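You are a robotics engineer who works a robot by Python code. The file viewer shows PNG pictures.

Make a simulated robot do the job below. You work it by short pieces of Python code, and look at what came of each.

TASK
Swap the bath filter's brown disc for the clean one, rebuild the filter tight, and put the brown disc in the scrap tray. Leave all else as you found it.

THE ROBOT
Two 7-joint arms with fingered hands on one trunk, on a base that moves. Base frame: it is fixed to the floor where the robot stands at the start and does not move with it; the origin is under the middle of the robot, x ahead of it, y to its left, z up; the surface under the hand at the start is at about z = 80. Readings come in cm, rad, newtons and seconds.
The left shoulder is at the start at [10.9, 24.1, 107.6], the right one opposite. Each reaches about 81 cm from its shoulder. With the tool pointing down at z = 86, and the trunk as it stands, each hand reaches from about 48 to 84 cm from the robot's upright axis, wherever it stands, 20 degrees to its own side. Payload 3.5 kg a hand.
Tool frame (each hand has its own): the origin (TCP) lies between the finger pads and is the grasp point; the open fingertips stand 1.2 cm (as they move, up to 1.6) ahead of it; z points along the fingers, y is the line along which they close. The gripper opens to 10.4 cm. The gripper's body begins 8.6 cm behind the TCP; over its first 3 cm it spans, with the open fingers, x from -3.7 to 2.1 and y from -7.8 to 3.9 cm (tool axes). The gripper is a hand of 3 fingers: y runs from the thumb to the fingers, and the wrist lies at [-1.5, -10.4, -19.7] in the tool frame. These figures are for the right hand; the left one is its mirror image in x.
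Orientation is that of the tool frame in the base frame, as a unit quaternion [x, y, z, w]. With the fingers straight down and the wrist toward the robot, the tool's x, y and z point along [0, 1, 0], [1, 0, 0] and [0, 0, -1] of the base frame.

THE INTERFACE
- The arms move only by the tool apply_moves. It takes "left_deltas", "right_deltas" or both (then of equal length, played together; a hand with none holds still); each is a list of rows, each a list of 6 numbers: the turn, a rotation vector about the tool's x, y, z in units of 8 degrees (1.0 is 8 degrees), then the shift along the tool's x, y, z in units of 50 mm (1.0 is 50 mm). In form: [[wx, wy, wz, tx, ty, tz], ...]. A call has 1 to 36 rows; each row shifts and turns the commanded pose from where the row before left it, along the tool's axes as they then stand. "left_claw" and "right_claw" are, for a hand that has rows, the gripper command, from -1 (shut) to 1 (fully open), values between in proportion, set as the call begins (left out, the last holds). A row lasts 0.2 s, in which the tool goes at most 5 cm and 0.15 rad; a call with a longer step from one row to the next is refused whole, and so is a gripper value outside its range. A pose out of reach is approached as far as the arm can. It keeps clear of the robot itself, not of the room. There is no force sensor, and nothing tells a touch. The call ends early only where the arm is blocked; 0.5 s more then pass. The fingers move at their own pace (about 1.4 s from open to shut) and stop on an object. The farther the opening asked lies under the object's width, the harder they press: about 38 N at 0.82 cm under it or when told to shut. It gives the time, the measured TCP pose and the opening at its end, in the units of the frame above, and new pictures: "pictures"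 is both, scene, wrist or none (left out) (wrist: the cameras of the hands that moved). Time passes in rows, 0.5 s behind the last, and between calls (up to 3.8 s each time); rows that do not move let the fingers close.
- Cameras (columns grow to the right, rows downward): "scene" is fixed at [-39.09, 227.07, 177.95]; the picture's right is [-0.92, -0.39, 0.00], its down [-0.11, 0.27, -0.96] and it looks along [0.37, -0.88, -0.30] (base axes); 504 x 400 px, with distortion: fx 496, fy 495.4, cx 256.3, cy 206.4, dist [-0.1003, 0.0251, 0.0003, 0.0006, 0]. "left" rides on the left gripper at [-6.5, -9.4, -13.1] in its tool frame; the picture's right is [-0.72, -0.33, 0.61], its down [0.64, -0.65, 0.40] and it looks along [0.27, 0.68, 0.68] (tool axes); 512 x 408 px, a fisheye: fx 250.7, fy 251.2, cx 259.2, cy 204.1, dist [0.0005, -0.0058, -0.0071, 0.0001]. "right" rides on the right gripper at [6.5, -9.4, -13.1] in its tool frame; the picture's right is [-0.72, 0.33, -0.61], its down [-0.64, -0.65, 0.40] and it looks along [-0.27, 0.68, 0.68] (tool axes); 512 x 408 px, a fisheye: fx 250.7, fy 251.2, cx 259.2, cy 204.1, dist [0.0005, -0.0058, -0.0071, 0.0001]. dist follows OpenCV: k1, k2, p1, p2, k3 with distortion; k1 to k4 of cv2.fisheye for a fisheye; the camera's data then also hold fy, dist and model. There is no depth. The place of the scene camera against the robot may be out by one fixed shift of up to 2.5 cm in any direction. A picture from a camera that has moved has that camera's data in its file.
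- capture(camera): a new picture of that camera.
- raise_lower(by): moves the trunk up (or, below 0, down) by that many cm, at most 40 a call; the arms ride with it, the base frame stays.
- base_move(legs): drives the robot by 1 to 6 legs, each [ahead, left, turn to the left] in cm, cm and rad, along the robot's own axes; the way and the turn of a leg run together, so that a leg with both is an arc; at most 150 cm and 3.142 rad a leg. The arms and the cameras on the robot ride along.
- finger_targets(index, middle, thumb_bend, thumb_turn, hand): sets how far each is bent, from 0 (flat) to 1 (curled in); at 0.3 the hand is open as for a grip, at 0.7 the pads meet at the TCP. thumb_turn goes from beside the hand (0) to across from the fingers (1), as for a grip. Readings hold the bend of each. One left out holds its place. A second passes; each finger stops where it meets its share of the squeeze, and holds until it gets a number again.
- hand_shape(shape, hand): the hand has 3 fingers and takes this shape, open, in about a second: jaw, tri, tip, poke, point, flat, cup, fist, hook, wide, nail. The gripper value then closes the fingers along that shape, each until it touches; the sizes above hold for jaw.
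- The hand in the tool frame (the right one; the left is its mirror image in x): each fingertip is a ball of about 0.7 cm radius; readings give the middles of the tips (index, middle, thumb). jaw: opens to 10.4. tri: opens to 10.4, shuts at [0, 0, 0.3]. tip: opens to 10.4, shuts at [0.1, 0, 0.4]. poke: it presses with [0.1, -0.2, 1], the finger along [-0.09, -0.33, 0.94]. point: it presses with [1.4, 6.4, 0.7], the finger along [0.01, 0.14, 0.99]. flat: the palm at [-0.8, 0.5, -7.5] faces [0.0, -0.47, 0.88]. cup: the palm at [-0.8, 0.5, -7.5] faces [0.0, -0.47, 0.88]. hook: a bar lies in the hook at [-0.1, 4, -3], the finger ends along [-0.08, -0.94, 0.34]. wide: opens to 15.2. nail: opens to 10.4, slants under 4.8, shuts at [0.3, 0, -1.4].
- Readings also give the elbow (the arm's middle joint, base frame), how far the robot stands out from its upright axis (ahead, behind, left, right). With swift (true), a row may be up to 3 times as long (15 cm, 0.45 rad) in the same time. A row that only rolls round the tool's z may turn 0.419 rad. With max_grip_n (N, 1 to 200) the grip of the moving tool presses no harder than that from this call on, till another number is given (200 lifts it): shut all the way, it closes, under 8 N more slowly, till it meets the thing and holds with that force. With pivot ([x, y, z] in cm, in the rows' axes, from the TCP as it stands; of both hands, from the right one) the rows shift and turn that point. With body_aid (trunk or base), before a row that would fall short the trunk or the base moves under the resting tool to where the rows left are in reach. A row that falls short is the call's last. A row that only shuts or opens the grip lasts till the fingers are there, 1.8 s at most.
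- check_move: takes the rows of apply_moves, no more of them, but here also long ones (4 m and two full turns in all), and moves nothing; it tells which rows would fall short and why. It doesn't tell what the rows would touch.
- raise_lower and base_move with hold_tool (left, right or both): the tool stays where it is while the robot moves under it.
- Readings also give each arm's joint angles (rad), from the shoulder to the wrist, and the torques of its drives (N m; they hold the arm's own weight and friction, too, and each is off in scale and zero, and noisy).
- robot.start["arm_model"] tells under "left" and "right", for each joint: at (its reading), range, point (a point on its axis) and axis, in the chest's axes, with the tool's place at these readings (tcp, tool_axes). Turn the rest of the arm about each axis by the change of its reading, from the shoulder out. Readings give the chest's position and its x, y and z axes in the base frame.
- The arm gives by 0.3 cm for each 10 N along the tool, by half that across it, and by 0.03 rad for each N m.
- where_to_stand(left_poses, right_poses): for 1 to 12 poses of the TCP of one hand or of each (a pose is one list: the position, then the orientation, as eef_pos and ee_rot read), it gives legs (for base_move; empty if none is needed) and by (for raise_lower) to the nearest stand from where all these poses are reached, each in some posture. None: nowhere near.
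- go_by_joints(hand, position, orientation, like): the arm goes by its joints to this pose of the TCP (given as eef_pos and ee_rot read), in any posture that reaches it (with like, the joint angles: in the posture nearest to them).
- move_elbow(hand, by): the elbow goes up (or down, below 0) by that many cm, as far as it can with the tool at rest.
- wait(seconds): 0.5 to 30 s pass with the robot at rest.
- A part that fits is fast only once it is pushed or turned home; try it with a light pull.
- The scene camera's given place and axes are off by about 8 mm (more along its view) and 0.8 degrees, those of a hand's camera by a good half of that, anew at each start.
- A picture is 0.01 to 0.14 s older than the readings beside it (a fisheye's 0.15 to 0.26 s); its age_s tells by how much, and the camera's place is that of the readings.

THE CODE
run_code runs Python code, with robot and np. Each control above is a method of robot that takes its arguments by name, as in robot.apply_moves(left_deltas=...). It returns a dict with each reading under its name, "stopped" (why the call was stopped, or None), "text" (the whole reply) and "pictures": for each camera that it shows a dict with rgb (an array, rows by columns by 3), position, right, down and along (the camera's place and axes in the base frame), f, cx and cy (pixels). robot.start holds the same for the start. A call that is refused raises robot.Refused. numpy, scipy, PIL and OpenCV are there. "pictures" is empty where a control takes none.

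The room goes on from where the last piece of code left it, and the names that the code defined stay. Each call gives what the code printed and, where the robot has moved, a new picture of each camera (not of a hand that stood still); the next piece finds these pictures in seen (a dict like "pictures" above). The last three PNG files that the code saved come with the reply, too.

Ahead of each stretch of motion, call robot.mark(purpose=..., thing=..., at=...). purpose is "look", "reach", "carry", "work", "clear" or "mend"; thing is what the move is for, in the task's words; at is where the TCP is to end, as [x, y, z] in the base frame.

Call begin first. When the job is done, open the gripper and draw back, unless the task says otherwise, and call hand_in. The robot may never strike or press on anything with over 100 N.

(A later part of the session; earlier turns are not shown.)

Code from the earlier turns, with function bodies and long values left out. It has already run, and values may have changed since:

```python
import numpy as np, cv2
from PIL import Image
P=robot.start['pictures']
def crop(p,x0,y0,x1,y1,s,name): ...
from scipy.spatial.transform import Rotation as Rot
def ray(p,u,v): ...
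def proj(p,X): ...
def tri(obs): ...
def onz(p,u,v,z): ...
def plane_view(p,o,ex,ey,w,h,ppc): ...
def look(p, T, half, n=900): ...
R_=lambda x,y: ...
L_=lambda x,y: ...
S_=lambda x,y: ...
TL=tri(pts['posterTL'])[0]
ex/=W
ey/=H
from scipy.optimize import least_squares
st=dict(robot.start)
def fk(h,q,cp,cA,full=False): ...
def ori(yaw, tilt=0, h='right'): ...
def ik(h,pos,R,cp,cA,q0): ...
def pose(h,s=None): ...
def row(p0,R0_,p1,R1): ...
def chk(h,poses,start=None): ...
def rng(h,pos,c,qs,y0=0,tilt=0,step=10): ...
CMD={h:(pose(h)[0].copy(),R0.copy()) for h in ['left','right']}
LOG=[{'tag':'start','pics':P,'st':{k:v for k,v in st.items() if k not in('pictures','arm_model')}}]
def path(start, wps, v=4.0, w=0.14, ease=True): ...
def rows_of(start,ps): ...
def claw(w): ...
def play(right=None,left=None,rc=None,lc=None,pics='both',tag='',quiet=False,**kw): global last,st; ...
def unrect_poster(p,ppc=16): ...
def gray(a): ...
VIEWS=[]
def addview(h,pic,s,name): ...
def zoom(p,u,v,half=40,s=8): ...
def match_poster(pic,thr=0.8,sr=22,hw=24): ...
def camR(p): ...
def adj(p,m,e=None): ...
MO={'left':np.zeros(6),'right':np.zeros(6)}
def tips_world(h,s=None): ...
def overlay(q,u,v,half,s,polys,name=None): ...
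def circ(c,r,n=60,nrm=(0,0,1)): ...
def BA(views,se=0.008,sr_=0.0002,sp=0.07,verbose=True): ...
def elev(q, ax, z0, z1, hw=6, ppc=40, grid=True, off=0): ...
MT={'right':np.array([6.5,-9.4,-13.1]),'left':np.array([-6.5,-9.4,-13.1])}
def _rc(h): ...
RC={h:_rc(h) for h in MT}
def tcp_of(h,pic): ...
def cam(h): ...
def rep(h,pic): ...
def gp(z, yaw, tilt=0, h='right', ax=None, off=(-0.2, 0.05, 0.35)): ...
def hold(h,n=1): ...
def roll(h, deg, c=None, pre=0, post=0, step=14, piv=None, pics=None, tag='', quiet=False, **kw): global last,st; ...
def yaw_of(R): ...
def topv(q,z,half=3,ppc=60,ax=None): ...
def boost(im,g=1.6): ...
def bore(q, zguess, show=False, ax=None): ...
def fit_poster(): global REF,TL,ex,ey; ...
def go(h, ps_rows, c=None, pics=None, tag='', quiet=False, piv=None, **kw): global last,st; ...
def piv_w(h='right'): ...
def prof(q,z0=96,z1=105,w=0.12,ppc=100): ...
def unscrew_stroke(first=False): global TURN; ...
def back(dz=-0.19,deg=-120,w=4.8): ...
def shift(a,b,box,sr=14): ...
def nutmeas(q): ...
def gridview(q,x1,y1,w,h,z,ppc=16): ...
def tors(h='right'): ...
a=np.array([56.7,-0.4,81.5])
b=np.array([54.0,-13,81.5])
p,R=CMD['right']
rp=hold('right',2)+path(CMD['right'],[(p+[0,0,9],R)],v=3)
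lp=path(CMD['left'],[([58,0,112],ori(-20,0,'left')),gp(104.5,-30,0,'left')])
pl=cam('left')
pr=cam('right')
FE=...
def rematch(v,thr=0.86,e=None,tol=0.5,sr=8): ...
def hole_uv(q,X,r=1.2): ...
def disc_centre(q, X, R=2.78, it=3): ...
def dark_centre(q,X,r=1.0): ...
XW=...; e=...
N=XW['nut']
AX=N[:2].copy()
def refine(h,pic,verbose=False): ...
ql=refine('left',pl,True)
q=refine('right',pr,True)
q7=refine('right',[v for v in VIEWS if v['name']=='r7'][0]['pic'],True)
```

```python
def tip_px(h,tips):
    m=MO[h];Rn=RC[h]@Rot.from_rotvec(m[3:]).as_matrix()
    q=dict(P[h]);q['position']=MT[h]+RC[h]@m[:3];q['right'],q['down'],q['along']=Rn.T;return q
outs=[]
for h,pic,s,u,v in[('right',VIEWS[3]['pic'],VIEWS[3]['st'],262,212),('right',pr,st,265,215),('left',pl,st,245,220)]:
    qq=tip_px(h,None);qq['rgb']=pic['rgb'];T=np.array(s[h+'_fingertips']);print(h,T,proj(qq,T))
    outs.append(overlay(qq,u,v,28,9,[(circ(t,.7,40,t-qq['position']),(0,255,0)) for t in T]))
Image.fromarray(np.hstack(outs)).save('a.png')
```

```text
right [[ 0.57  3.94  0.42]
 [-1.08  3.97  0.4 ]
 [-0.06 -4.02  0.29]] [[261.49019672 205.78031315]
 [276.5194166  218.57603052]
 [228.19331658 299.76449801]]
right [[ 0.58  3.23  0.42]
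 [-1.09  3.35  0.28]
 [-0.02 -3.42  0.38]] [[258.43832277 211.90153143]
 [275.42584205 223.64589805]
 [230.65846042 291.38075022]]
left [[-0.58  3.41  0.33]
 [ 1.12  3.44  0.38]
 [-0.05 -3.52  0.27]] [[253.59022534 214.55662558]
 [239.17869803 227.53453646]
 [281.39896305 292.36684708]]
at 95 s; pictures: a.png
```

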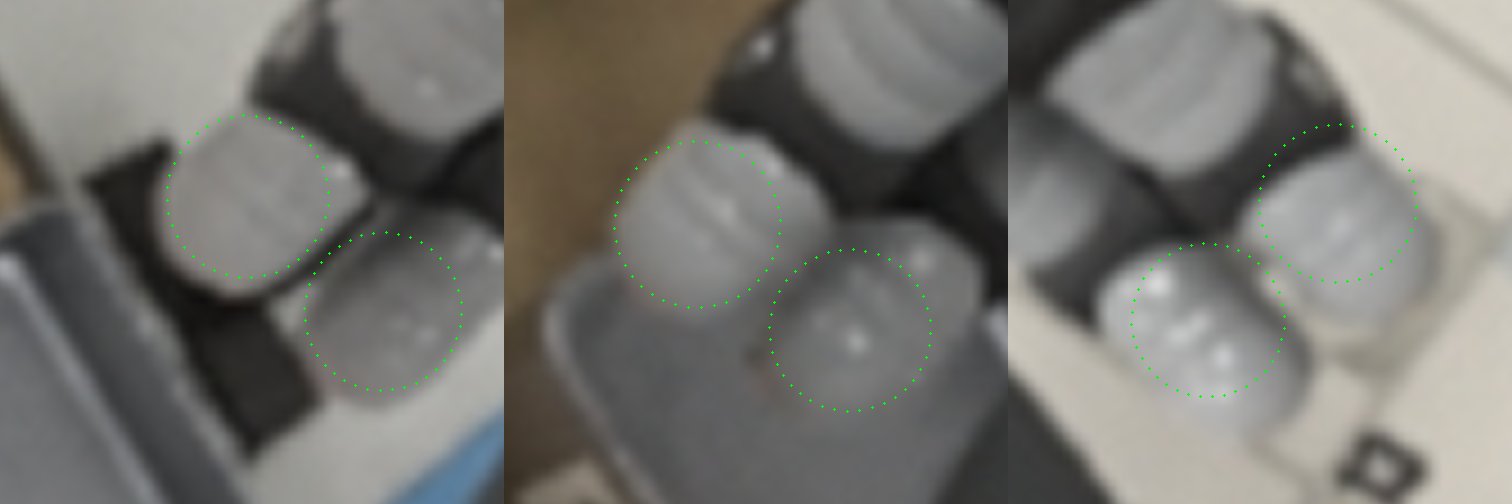

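```python
A_=P['right']['rgb'];xs,ys=np.meshgrid(np.arange(512,dtype=np.float32),np.arange(408,dtype=np.float32))
B_=cv2.remap(P['left']['rgb'],2*259.2-xs,ys,cv2.INTER_CUBIC)
cr=lambda a:cv2.resize(a[120:408,190:512],None,fx=2.5,fy=2.5,interpolation=cv2.INTER_CUBIC)
Image.fromarray(np.hstack([cr(A_),cr(B_)])).save('a.png')
def z4(a,u,v,half=18,s=14): return cv2.warpAffine(a,np.array([[s,0,s*(half-u)],[0,s,s*(half-v)]],float),(2*half*s,2*half*s),flags=cv2.INTER_CUBIC)
cs=[(280,193),(224,320),(487,244)]
Image.fromarray(np.vstack([np.hstack([z4(a,*c) for c in cs]) for a in(A_,B_)])).save('b.png')
print(LOG[0]['st']['left_fingertips'],LOG[0]['st']['right_fingertips'])
for h in ['right','left']:
    qq=tip_px(h,None);T=np.array([[0.6,5.9,0.3],[-1.1,5.9,0.4],[0,-6,0.2]])*([1,1,1] if h=='right' else [-1,1,1]);u=proj(qq,T)
    if h=='left':u[:,0]=2*259.2-u[:,0]
    print(h,u.round(1).tolist())
```

```text
[[-0.54, 5.81, 0.32], [1.1, 5.94, 0.37], [-0.04, -5.88, 0.25]] [[0.62, 5.81, 0.28], [-1.11, 5.89, 0.41], [-0.01, -5.91, 0.19]]
right [[269.6, 189.3], [282.9, 202.9], [215.0, 327.9]]
left [[273.9, 194.7], [286.6, 207.7], [222.9, 326.1]]
at 95 s; pictures: a.png, b.png
```

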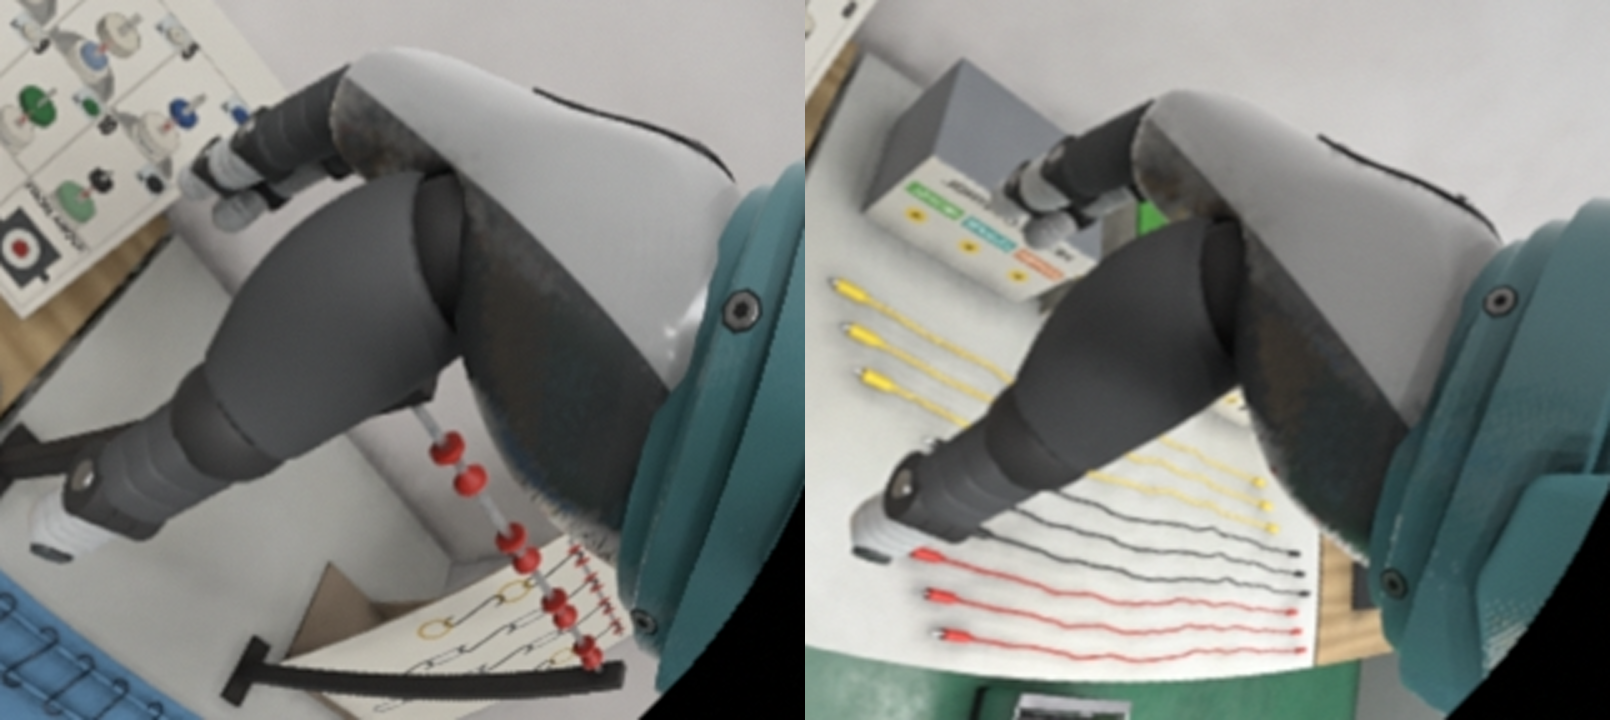

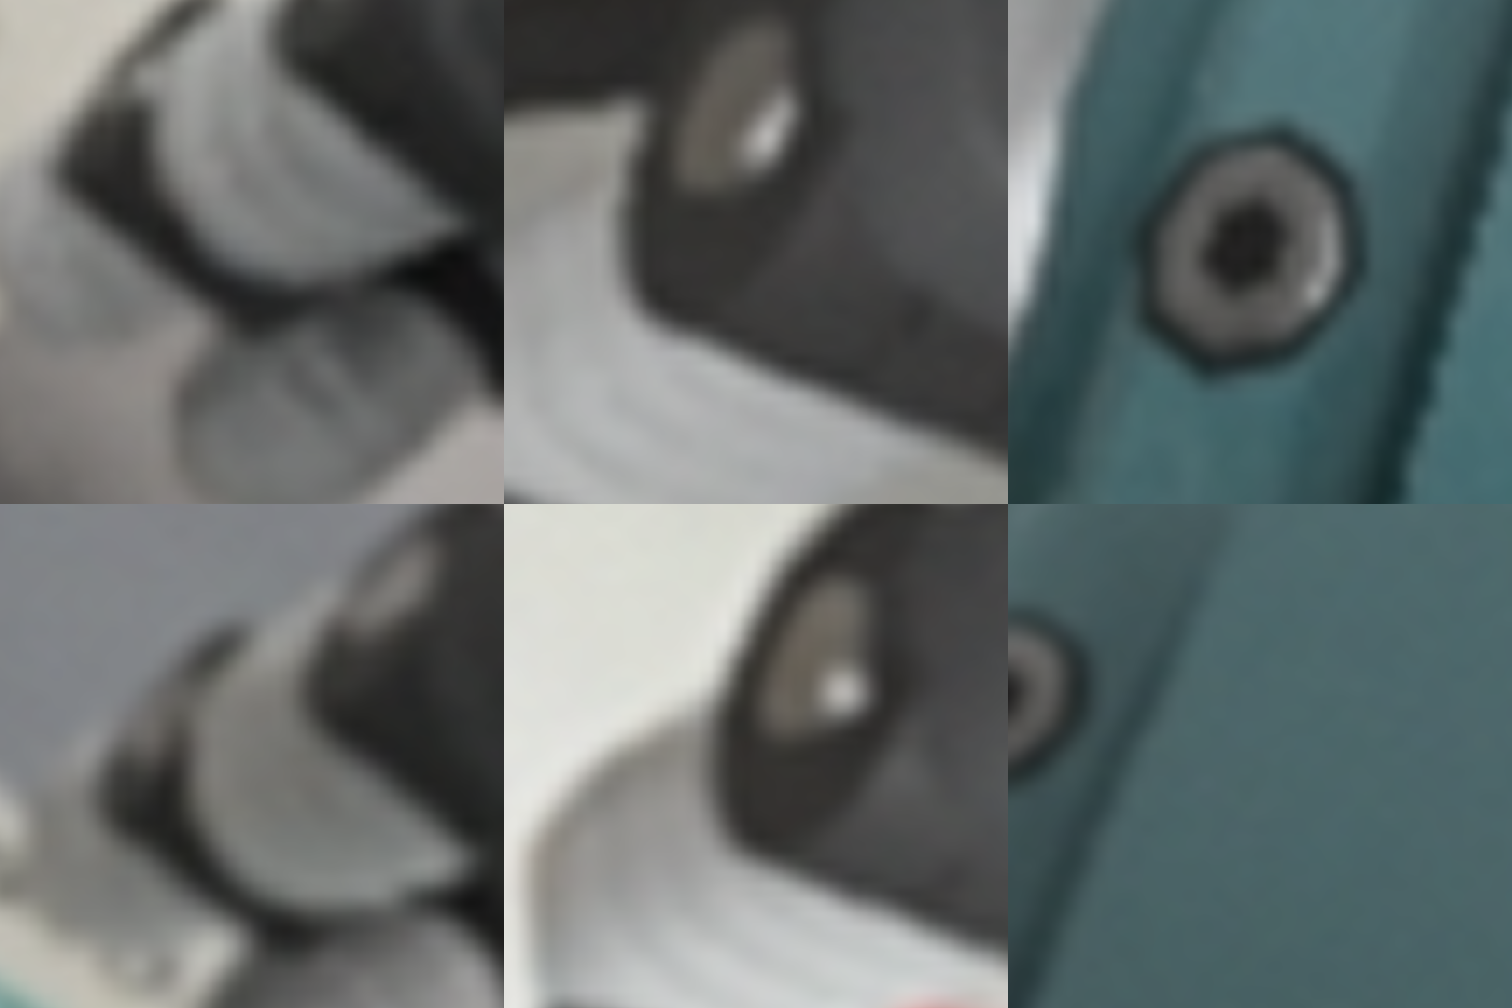

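```python
TIPS=np.array([[0.6,5.9,0.3],[0,-6,0.2]])
tipR=np.array([[269.6,189.3],[215.0,327.9]])+[-0.4,0.7]
tipL=tipR+[[3.1,8.6],[6.2,1.7]];tipL[:,0]=2*259.2-tipL[:,0]
def tipres(m,h):
    Rn=RC[h]@Rot.from_rotvec(m[3:]).as_matrix();q=dict(P[h]);q['position']=MT[h]+RC[h]@m[:3];q['right'],q['down'],q['along']=Rn.T
    return proj(q,TIPS*([1,1,1] if h=='right' else [-1,1,1]))-(tipR if h=='right' else tipL)
def BA(views,se=0.09,sr_=0.0018,sp=0.07,verbose=True):
    names=sorted({k for v in views for k in v['obs']});names=[k for k in names if sum(k in v['obs'] for v in views)>=2]
    X0=np.array([XW[k] if k in XW else tri([(adj(v['pic'],MO[v['h']]),*v['obs'][k]) for v in views if k in v['obs']])[0] for k in names])
    idx=[[i for i,k in enumerate(names) if k in v['obs']] for v in views];uv=[np.array([v['obs'][names[i]] for i in ii]) for v,ii in zip(views,idx)]
    sg=[np.array([sp if names[i][0]=='p' else 0.2 for i in ii])[:,None] for ii in idx]
    nv=len(views)
    def f(x):
        X=x[12+6*nv:].reshape(-1,3);res=[x[:3]/.4,x[3:6]/.007,x[6:9]/.4,x[9:12]/.007]
        a=tipres(x[:6],'right');b=tipres(x[6:12],'left')*[-1,1];res+=[((a+b)/2/.7).ravel(),((a-b)/.35).ravel()]
        for j,v in enumerate(views):
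            e=x[12+6*j:18+6*j];q=adj(v['pic'],x[:6] if v['h']=='right' else x[6:12],e)
            res+=[e[:3]/se,e[3:]/sr_]
            d=((proj(q,X[idx[j]])-uv[j])/sg[j]).ravel()
            res.append(d/(1+d*d/8)**.25)
        return np.concatenate(res)
    s=least_squares(f,np.r_[MO['right'],MO['left'],np.zeros(6*nv),X0.ravel()],x_scale='jac',max_nfev=30)
    x=s.x;cov=np.linalg.inv(s.jac.T@s.jac);sd=np.sqrt(np.diag(cov))
    X=dict(zip(names,x[12+6*nv:].reshape(-1,3)));SD=dict(zip(names,sd[12+6*nv:].reshape(-1,3)))
    MO['right']=x[:6];MO['left']=x[6:12]
    for j,v in enumerate(views): v['q']=adj(v['pic'],MO[v['h']],x[12+6*j:18+6*j])
    if verbose:
        print('right',np.round(x[:3],2),np.round(np.degrees(x[3:6]),2),'sd',np.round(sd[:3],2),np.round(np.degrees(sd[3:6]),2),tipres(x[:6],'right').round(1).tolist())
        print('left',np.round(x[6:9],2),np.round(np.degrees(x[9:12]),2),'sd',np.round(sd[6:9],2),np.round(np.degrees(sd[9:12]),2),tipres(x[6:12],'left').round(1).tolist())
        for j,v in enumerate(views):
            e=x[12+6*j:18+6*j];d=proj(v['q'],np.array([X[names[i]] for i in idx[j]]))-uv[j]
            print(v['name'],len(d),'rms',np.round(np.sqrt((d**2).mean()),2),np.round(e[:3],2),np.round(np.degrees(e[3:]),2))
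        for k in names:
            if k[0]!='p':print(k,np.round(X[k],2),np.round(SD[k],2))
    return X
XW=BA(VIEWS);N=XW['nut'];AX=N[:2].copy()
def true_tcp(h,q):
    m=MO[h];Rn=RC[h]@Rot.from_rotvec(m[3:]).as_matrix();R=camR(q)@Rn.T;return q['position']-R@(MT[h]+RC[h]@m[:3]),R
def see(h,verbose=True):
    q=refine(h,cam(h),verbose);p,R=true_tcp(h,q)
    if verbose:print(' true',h,p.round(2),'minus cmd',(p-CMD[h][0]).round(2),np.degrees(Rot.from_matrix(R@CMD[h][1].T).as_rotvec()).round(2))
    q['tcp']=p;q['R']=R;return q
ql=see('left');q=see('right')
q7=[v for v in VIEWS if v['name']=='r7'][0]['q']
Image.fromarray(np.hstack([elev(x,AX,94,105,3,70) for x in(ql,q7,q)])).save('a.png')
```

```text
right [0.09 0.2  0.33] [-0.6   0.32  0.1 ] sd [0.04 0.04 0.07] [0.06 0.06 0.07] [[-0.2, -0.4], [-0.0, -0.4]]
left [ 0.01 -0.25 -0.6 ] [-0.01  0.29  0.24] sd [0.05 0.05 0.08] [0.1  0.09 0.08] [[-0.1, -0.6], [0.1, -0.4]]
r0 42 rms 0.04 [-0.06 -0.09  0.1 ] [ 0.01 -0.05  0.12]
l0 42 rms 0.07 [-0.09 -0.06 -0.11] [-0.04  0.05  0.1 ]
r1 46 rms 0.05 [-0.06 -0.    0.01] [-0.13 -0.03  0.07]
r2 29 rms 0.06 [ 0.09  0.05 -0.01] [-0.05  0.22  0.08]
r3 27 rms 0.04 [-0.04 -0.06 -0.06] [-0.06  0.01 -0.04]
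r4 33 rms 0.06 [0.01 0.   0.08] [ 0.11 -0.3  -0.39]
r5 18 rms 0.06 [ 0.11  0.14 -0.02] [-0.08 -0.    0.06]
r6 27 rms 0.04 [ 0.08 -0.05  0.06] [ 0.08  0.05 -0.18]
r7 21 rms 0.05 [-0.13 -0.1   0.01] [0.09 0.05 0.11]
r8 17 rms 0.04 [0.21 0.01 0.  ] [-0.02  0.01  0.07]
l1 21 rms 0.06 [-0.08  0.22 -0.04] [ 0.1   0.09 -0.08]
r9 19 rms 0.03 [-0.05 -0.05 -0.02] [0.01 0.07 0.05]
clean [70.17  7.12 81.32] [0.06 0.05 0.1 ]
nut [ 60.86  -7.93 101.45] [0.04 0.04 0.08]
refine 20 [-0.09  0.23 -0.06] [ 0.09  0.06 -0.09]
 true left [ 60.8   -8.14 105.14] minus cmd [ 0.08 -0.01  0.29] [ 0.24 -0.11  0.1 ]
refine 18 [-0.05 -0.06 -0.01] [0.01 0.07 0.05]
 true right [ 45.03 -19.01  90.44] minus cmd [ 0.03 -0.01  0.09] [ 0.04 -0.03  0.18]
at 95 s; pictures: a.png
```

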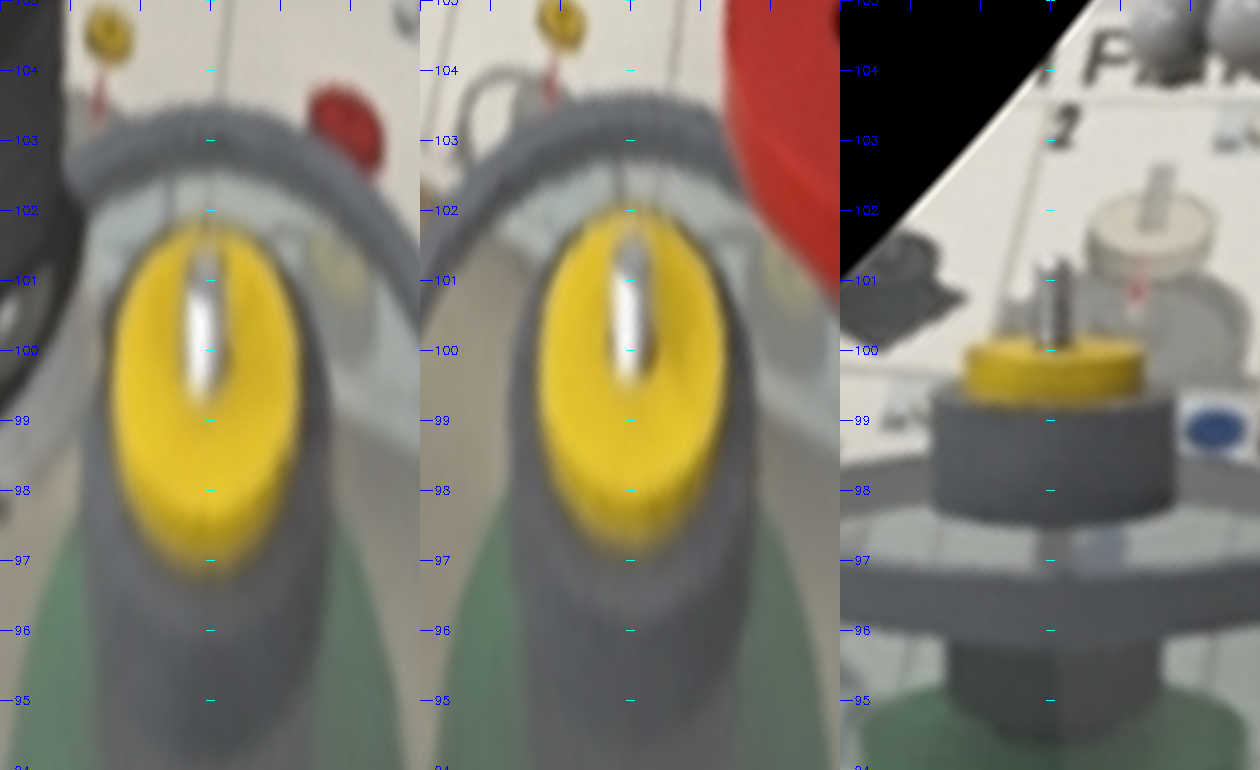

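```python
CMD['left']=(CMD['left'][0]+[0.04,0,0.22],CMD['left'][1])
robot.mark(purpose='reach',thing='clear bowl of the filter, by its hub',at=gp(98.8,-30,0,'left')[0].round(1).tolist())
r=play(left=path(CMD['left'],[gp(98.8,-30,0,'left')],v=2.5),tag='hub pre',pics=None)
ql=see('left');q=see('right')
def tips_true(h,q): return q['tcp']+np.array(st[h+'_fingertips'])@q['R'].T
print(tips_true('left',ql).round(2))
Image.fromarray(np.hstack([elev(ql,AX,94,105,5,60),elev(q,AX,94,105,5,60)])).save('a.png')
```

```text
hub pre left n 4 pos [60.63 -8.23 99.02] err [-0.09 -0.15 -0.13] rot [-0.  -0.4  0.3] w 5.29 [[-0.58, 3.41, 0.33], [1.12, 3.44, 0.38], [-0.05, -3.52, 0.27]]
refine 16 [-0.25  0.05  0.39] [ 0.1   0.05 -0.1 ]
 true left [60.57 -8.16 99.53] minus cmd [-0.15 -0.07  0.38] [ 0.01 -0.43  0.13]
refine 18 [-0.05 -0.07 -0.04] [0.03 0.09 0.05]
 true right [ 45.02 -19.01  90.42] minus cmd [ 0.02 -0.01  0.07] [ 0.08 -0.02  0.17]
[[ 63.24 -10.36  99.22]
 [ 64.11  -8.9   99.18]
 [ 57.49  -6.45  99.24]]
at 96 s; pictures: scene, left, a.png
```

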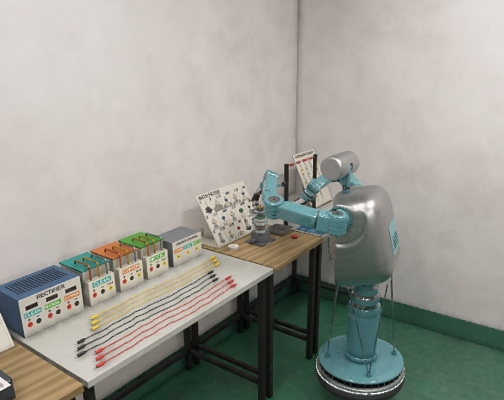

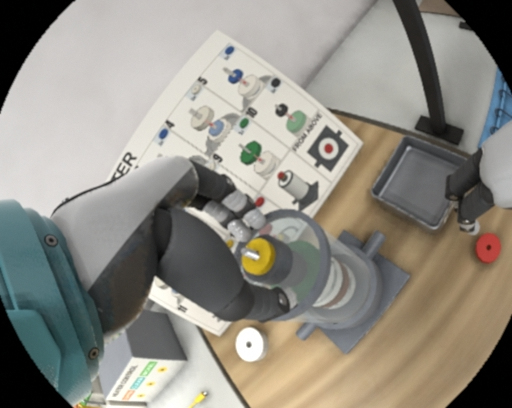

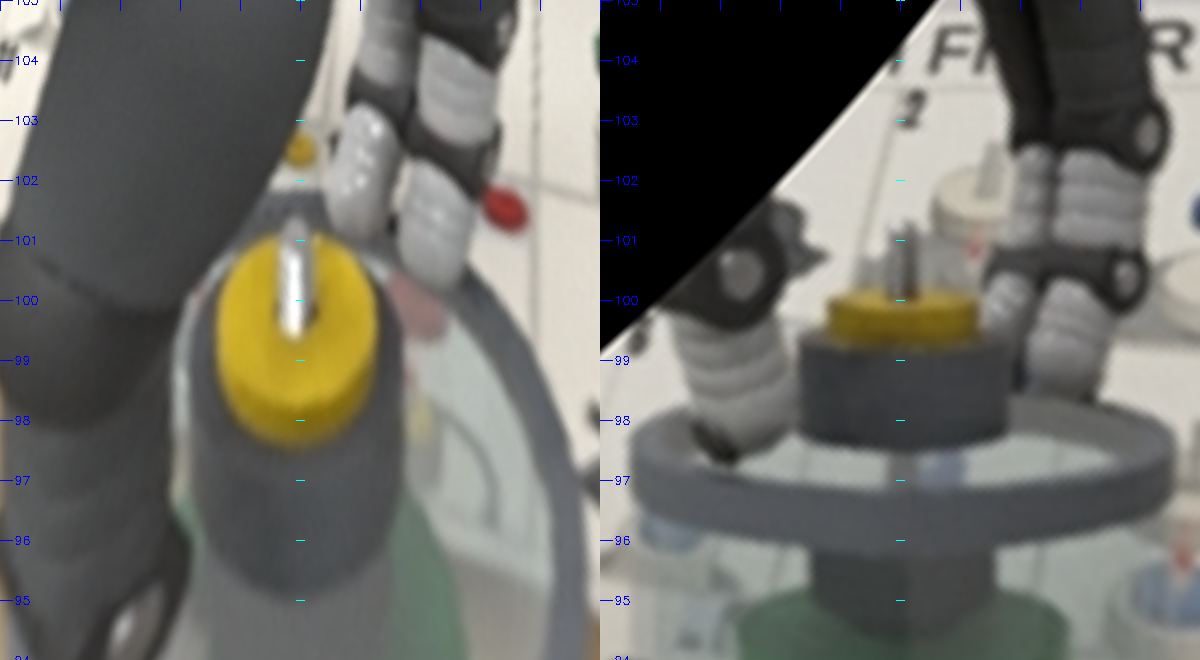

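```python
for i in range(2):
    r=robot.capture(camera='left');print(r['clock'] if 'clock' in r else r['text'],r['pictures']['left']['age_s'],r['pictures']['left']['position'])
ql2=see('left');print(ql['position'],ql2['position'],ql['age_s'])
print(r.keys())
Image.fromarray(np.hstack([elev(ql,AX,94,105,5,60),elev(ql2,AX,94,105,5,60)])).save('a.png')
```

```text
taken 0.243 [ 49.33  -9.16 112.15]
taken 0.243 [ 49.33  -9.16 112.15]
refine 16 [-0.25  0.04  0.4 ] [ 0.1   0.06 -0.1 ]
 true left [60.57 -8.16 99.53] minus cmd [-0.15 -0.07  0.38] [ 0.01 -0.43  0.13]
[ 48.69664341  -9.27202409 113.0438    ] [ 48.69838189  -9.27438793 113.04733096] 0.243
dict_keys(['stopped', 'text', 'taken', 'pictures'])
at 96 s; pictures: a.png
```

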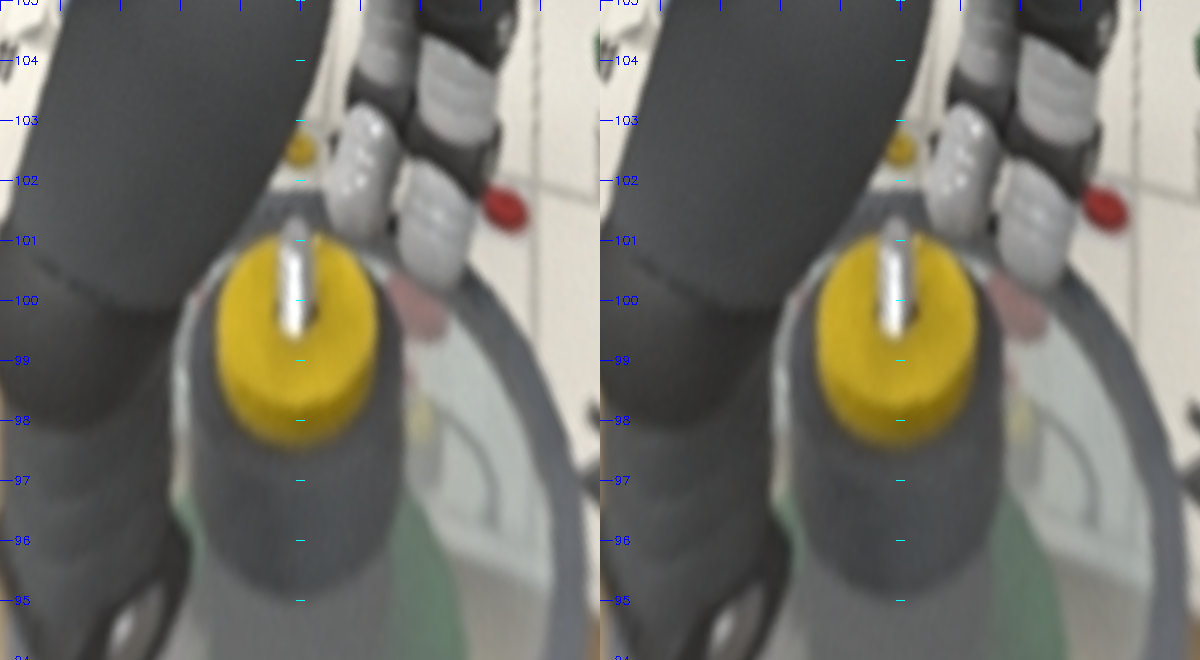

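```python
def rest(s=0.5):
    global st
    r=robot.wait(seconds=s);st={k:v for k,v in r.items() if k!='pictures'}
rest();print(st['left_eef_pos'],st['clock'])
ql=see('left');q=see('right')
print(tips_true('left',ql).round(2))
Image.fromarray(np.hstack([elev(ql,AX,94,105,5,60),elev(q,AX,94,105,5,60)])).save('a.png')
```

```text
[60.62, -8.23, 99.03] 96.9
refine 16 [-0.21  0.05 -0.07] [ 0.09  0.   -0.09]
 true left [60.61 -8.16 99.08] minus cmd [-0.11 -0.08 -0.07] [-0.03 -0.47  0.15]
refine 18 [-0.07 -0.06 -0.01] [0.03 0.06 0.05]
 true right [ 45.01 -19.01  90.43] minus cmd [ 0.01 -0.01  0.08] [ 0.07 -0.02  0.17]
[[ 63.28 -10.36  98.78]
 [ 64.16  -8.9   98.73]
 [ 57.54  -6.45  98.79]]
at 97 s; pictures: scene, a.png
```

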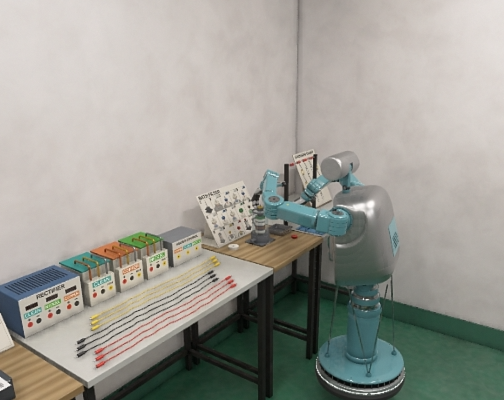

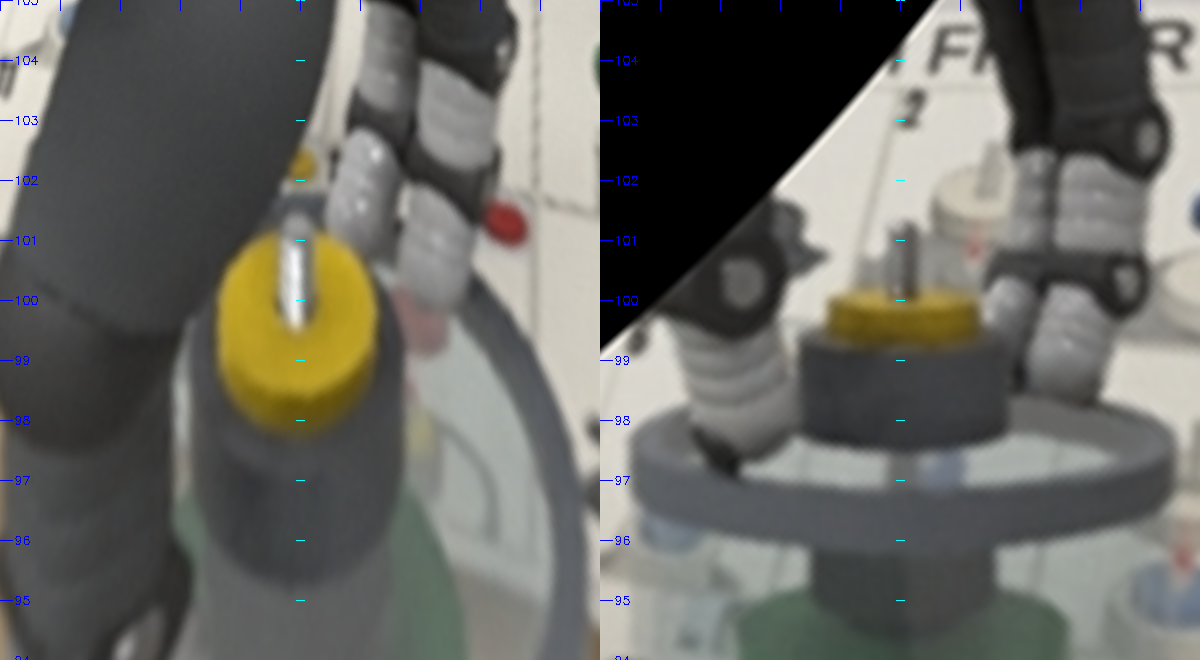

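```python
addview('left',cam('left'),st,'l2');rematch(VIEWS[-1],e=ql['e']);VIEWS[-1]['obs']['clean']=dark_centre(ql,XW['clean'])
CMD['left']=(CMD['left'][0]+[-0.05,-0.04,-0.1],CMD['left'][1])
robot.mark(purpose='carry',thing='clear bowl with the yellow washer: lift it off and set it aside',at=[47,13,94])
p,R=CMD['left'];p=p+[0.05,0.08,0.05]
BOWLC=(p.copy(),R.copy())
r=play(left=[(p,R)],lc=-1,tag='grip hub',pics=None,max_grip_n=30)
r=play(left=hold('left',3)+[(p+[0,0,d],R) for d in (0.4,1.2,2.2,3,3,3)],tag='lift',pics='both')
print(tors('left'))
ql=see('left');q=see('right');BOWLQ=ql
Image.fromarray(np.hstack([elev(ql,AX,83,106,6,42),elev(q,AX,83,106,6,42)])).save('a.png')
```

```text
grip hub left n 1 pos [60.68 -8.06 99.18] err [-0.04 -0.02  0.08] rot [-0.  -0.2  0.3] w 4.18 [[-0.58, 2.65, 0.4], [1.15, 2.57, 0.46], [-0.01, -3.03, 0.29]]
lift left n 9 pos [ 60.59  -8.03 101.89] err [-0.13  0.01 -0.21] rot [ 0.1 -0.1  0.3] w 2.53 [[-0.66, 2.19, 0.4], [1.12, 2.26, 0.41], [-0.01, -1.86, 0.19]]
[14.53, 0.13, 6.32, -0.66, -0.49, 0.81, 0.14]
refine 16 [-0.01  0.03 -0.15] [ 0.14  0.03 -0.14]
 true left [ 60.46  -8.   101.8 ] minus cmd [-0.26  0.04 -0.3 ] [ 0.07 -0.26  0.14]
refine 17 [-0.04 -0.07 -0.03] [0.03 0.06 0.05]
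 true right [ 45.06 -19.01  90.42] minus cmd [ 0.06 -0.01  0.07] [ 0.07 -0.03  0.17]
at 100 s; pictures: scene, left, a.png
```

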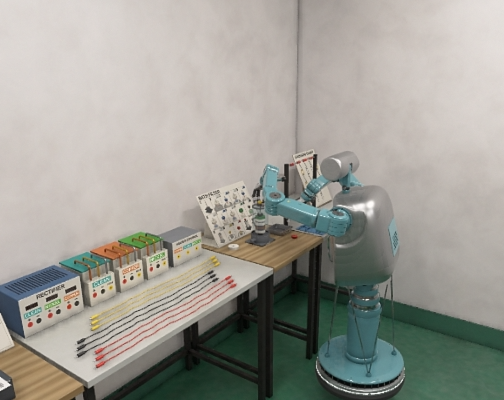

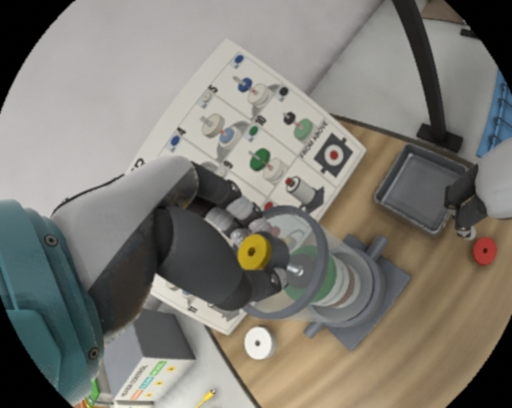

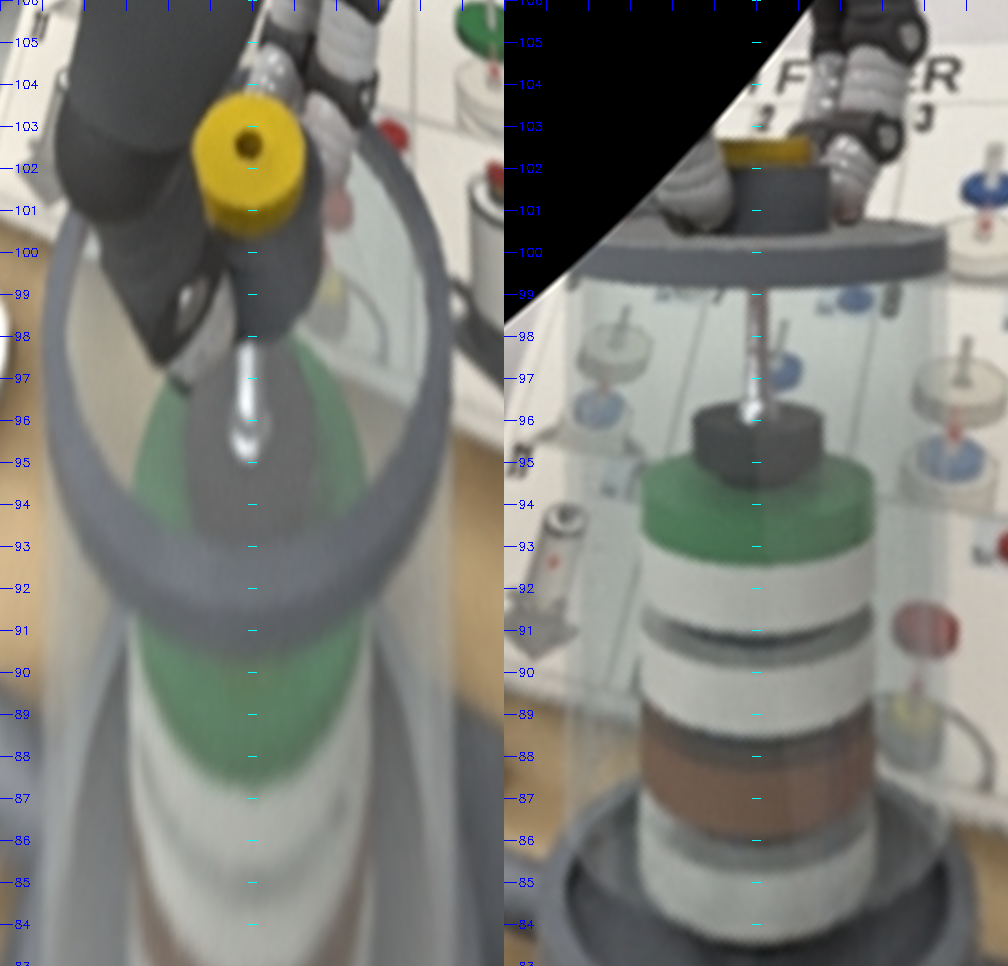

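```python
p,R=CMD['left']
BOWLP=np.array([47.,14.3])
w=[(np.r_[p[:2],118.0],R),(np.array([57,0,118.0]),R),(np.array([49,12,110]),R),(np.r_[BOWLP,101],R),(np.r_[BOWLP,96.2],R)]
print(chk('left',w,CMD['left'])['text'].split('\n')[0])
ps=path(CMD['left'],w[:1],v=3);r=play(left=ps+ps[-1:],tag='bowl up',pics='scene')
ql=see('left')
Image.fromarray(elev(ql,AX,88,122,8,25)).save('a.png')
sc=r['pictures']['scene'];crop(sc,215,150,305,260,8,'b.png')
```

```text
every row is in reach
bowl up left n 8 pos [ 60.62  -8.05 117.65] err [-0.1  -0.01 -0.35] rot [ 0.1 -0.1  0.3] w 2.53 [[-0.66, 2.19, 0.4], [1.12, 2.26, 0.41], [-0.01, -1.86, 0.19]]
refine 14 [-0.22 -0.1   0.04] [ 0.08  0.05 -0.13]
 true left [ 60.46  -8.04 117.75] minus cmd [-0.27  0.   -0.25] [ 0.04 -0.13  0.09]
at 102 s; pictures: scene, left, a.png, b.png
```

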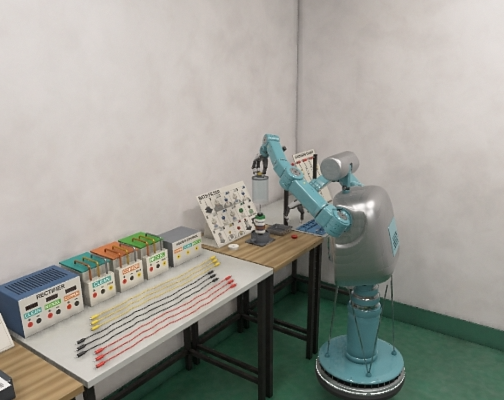

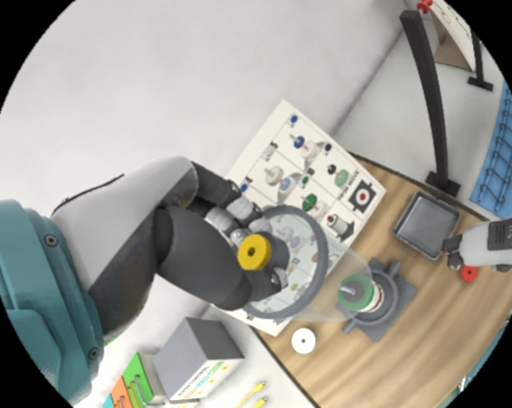

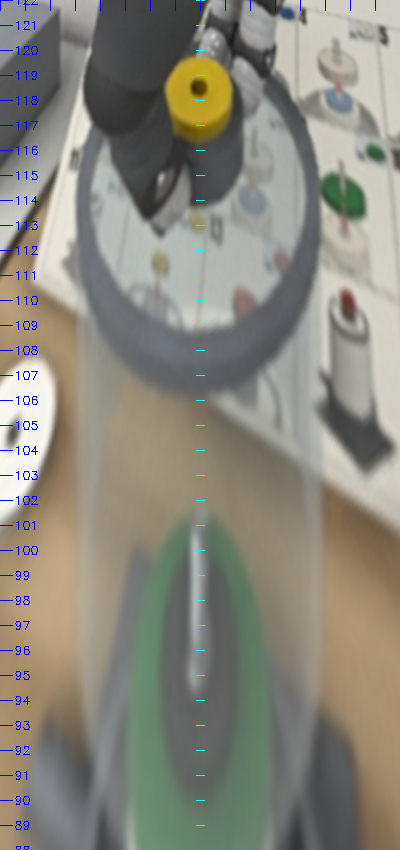

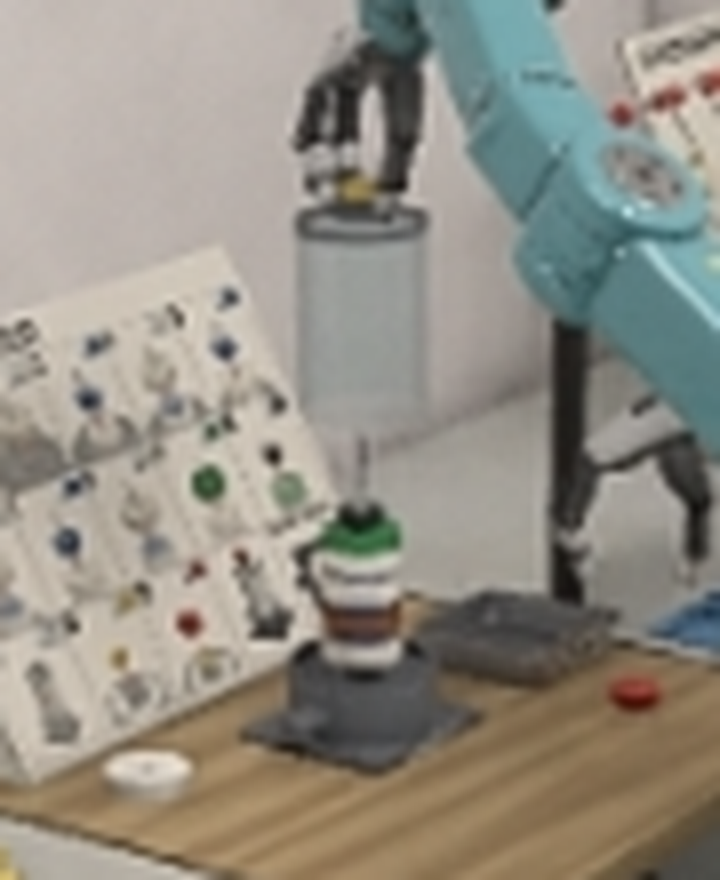

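```python
p,R=CMD['left']
w=[(np.array([57,0,118.3]),R),(np.array([50,10.5,112]),R),(np.r_[BOWLP,103],R),(np.r_[BOWLP,96.0],R)]
ps=path(CMD['left'],w,v=3);r=play(left=ps+ps[-1:]*2,tag='bowl over',pics='both')
ql=see('left');q=see('right');print(tors('left'))
Image.fromarray(elev(q,BOWLP+[0.15,0.2],77,98,8,35)).save('a.png')
sc=r['pictures']['scene'];crop(sc,225,170,315,270,8,'b.png')
```

```text
bowl over left n 17 pos [46.8  14.36 95.76] err [-0.2   0.06 -0.24] rot [ 0.1 -0.1  0.3] w 2.47 [[-0.53, 2.2, 0.36], [1.23, 2.24, 0.4], [-0.15, -2.0, 0.19]]
refine 36 [ 0.03  0.07 -0.18] [ 0.09  0.09 -0.11]
 true left [46.83 14.36 95.75] minus cmd [-0.17  0.06 -0.25] [ 0.03 -0.18  0.13]
refine 25 [-0.01  0.03 -0.01] [0.04 0.02 0.1 ]
 true right [ 45.05 -18.99  90.42] minus cmd [0.05 0.01 0.07] [0.07 0.04 0.14]
[9.27, -1.95, 6.6, -2.64, -0.48, 0.66, 0.12]
at 105 s; pictures: scene, left, a.png, b.png
```

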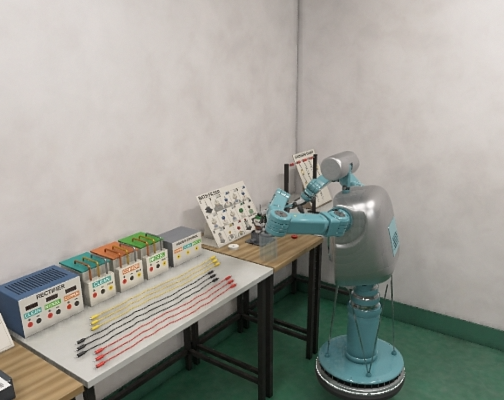

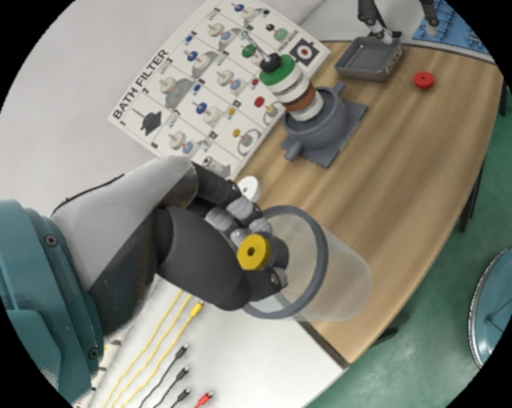

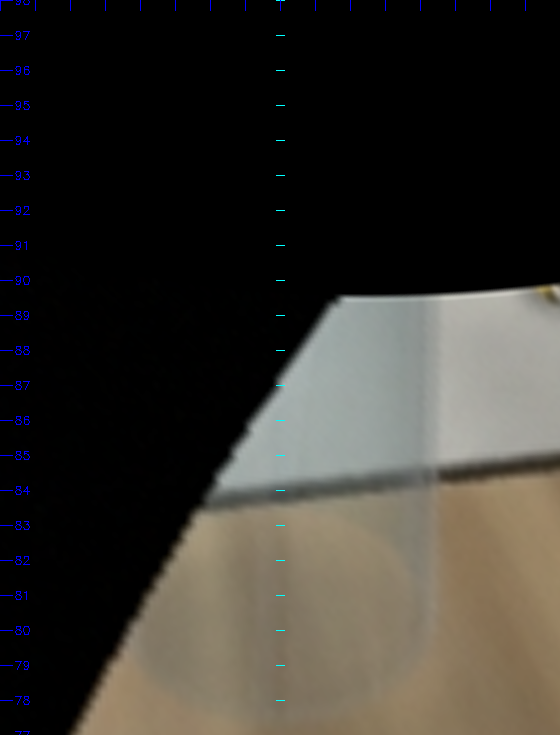

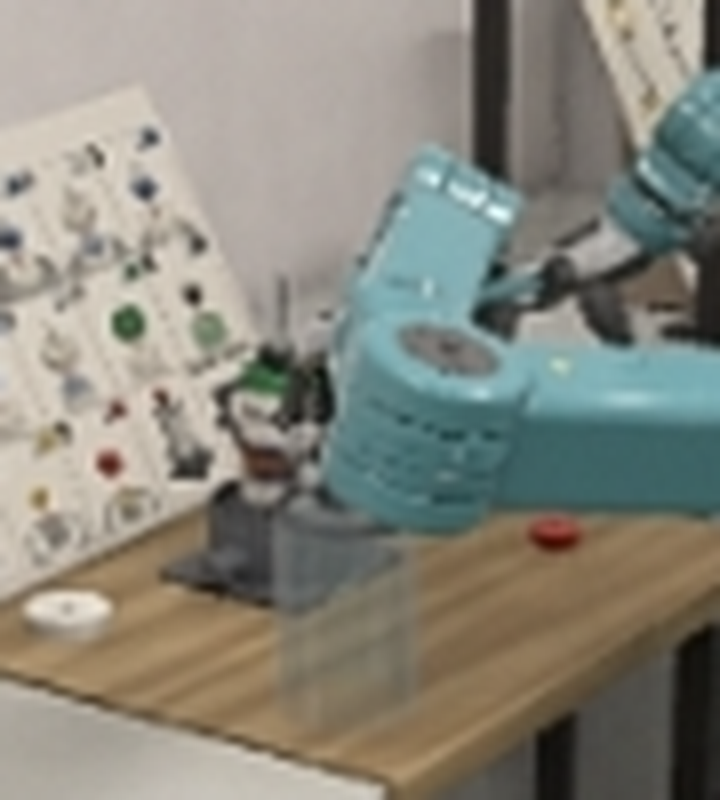

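```python
addview('left',cam('left'),st,'l3');rematch(VIEWS[-1],e=ql['e'])
addview('right',cam('right'),st,'r10');rematch(VIEWS[-1],e=q['e']);VIEWS[-1]['obs']['clean']=dark_centre(q,XW['clean'])
LSIDE=ql;RSIDE=q
p,R=CMD['left']
r=play(left=[(p-[0,0,d],R) for d in(0.5,0.9,1.2,1.2)],tag='bowl down',pics=None);print(tors('left'))
ql=see('left')
Image.fromarray(np.hstack([elev(LSIDE,AX,82,103,5.5,45),elev(RSIDE,AX,82,103,5.5,45)])).save('a.png')
```

```text
bowl down left n 4 pos [46.97 14.18 94.68] err [-0.03 -0.12 -0.12] rot [-0.2 -0.1  0.3] w 2.46 [[-0.53, 2.2, 0.36], [1.23, 2.24, 0.4], [-0.15, -2.0, 0.19]]
[9.06, -1.51, 5.83, -2.05, -0.64, 0.68, 0.2]
refine 36 [-0.07  0.22  0.08] [-0.06 -0.03 -0.03]
 true left [46.83 14.4  94.85] minus cmd [-0.17  0.1   0.05] [-0.03 -0.27  0.23]
at 106 s; pictures: scene, left, a.png
```

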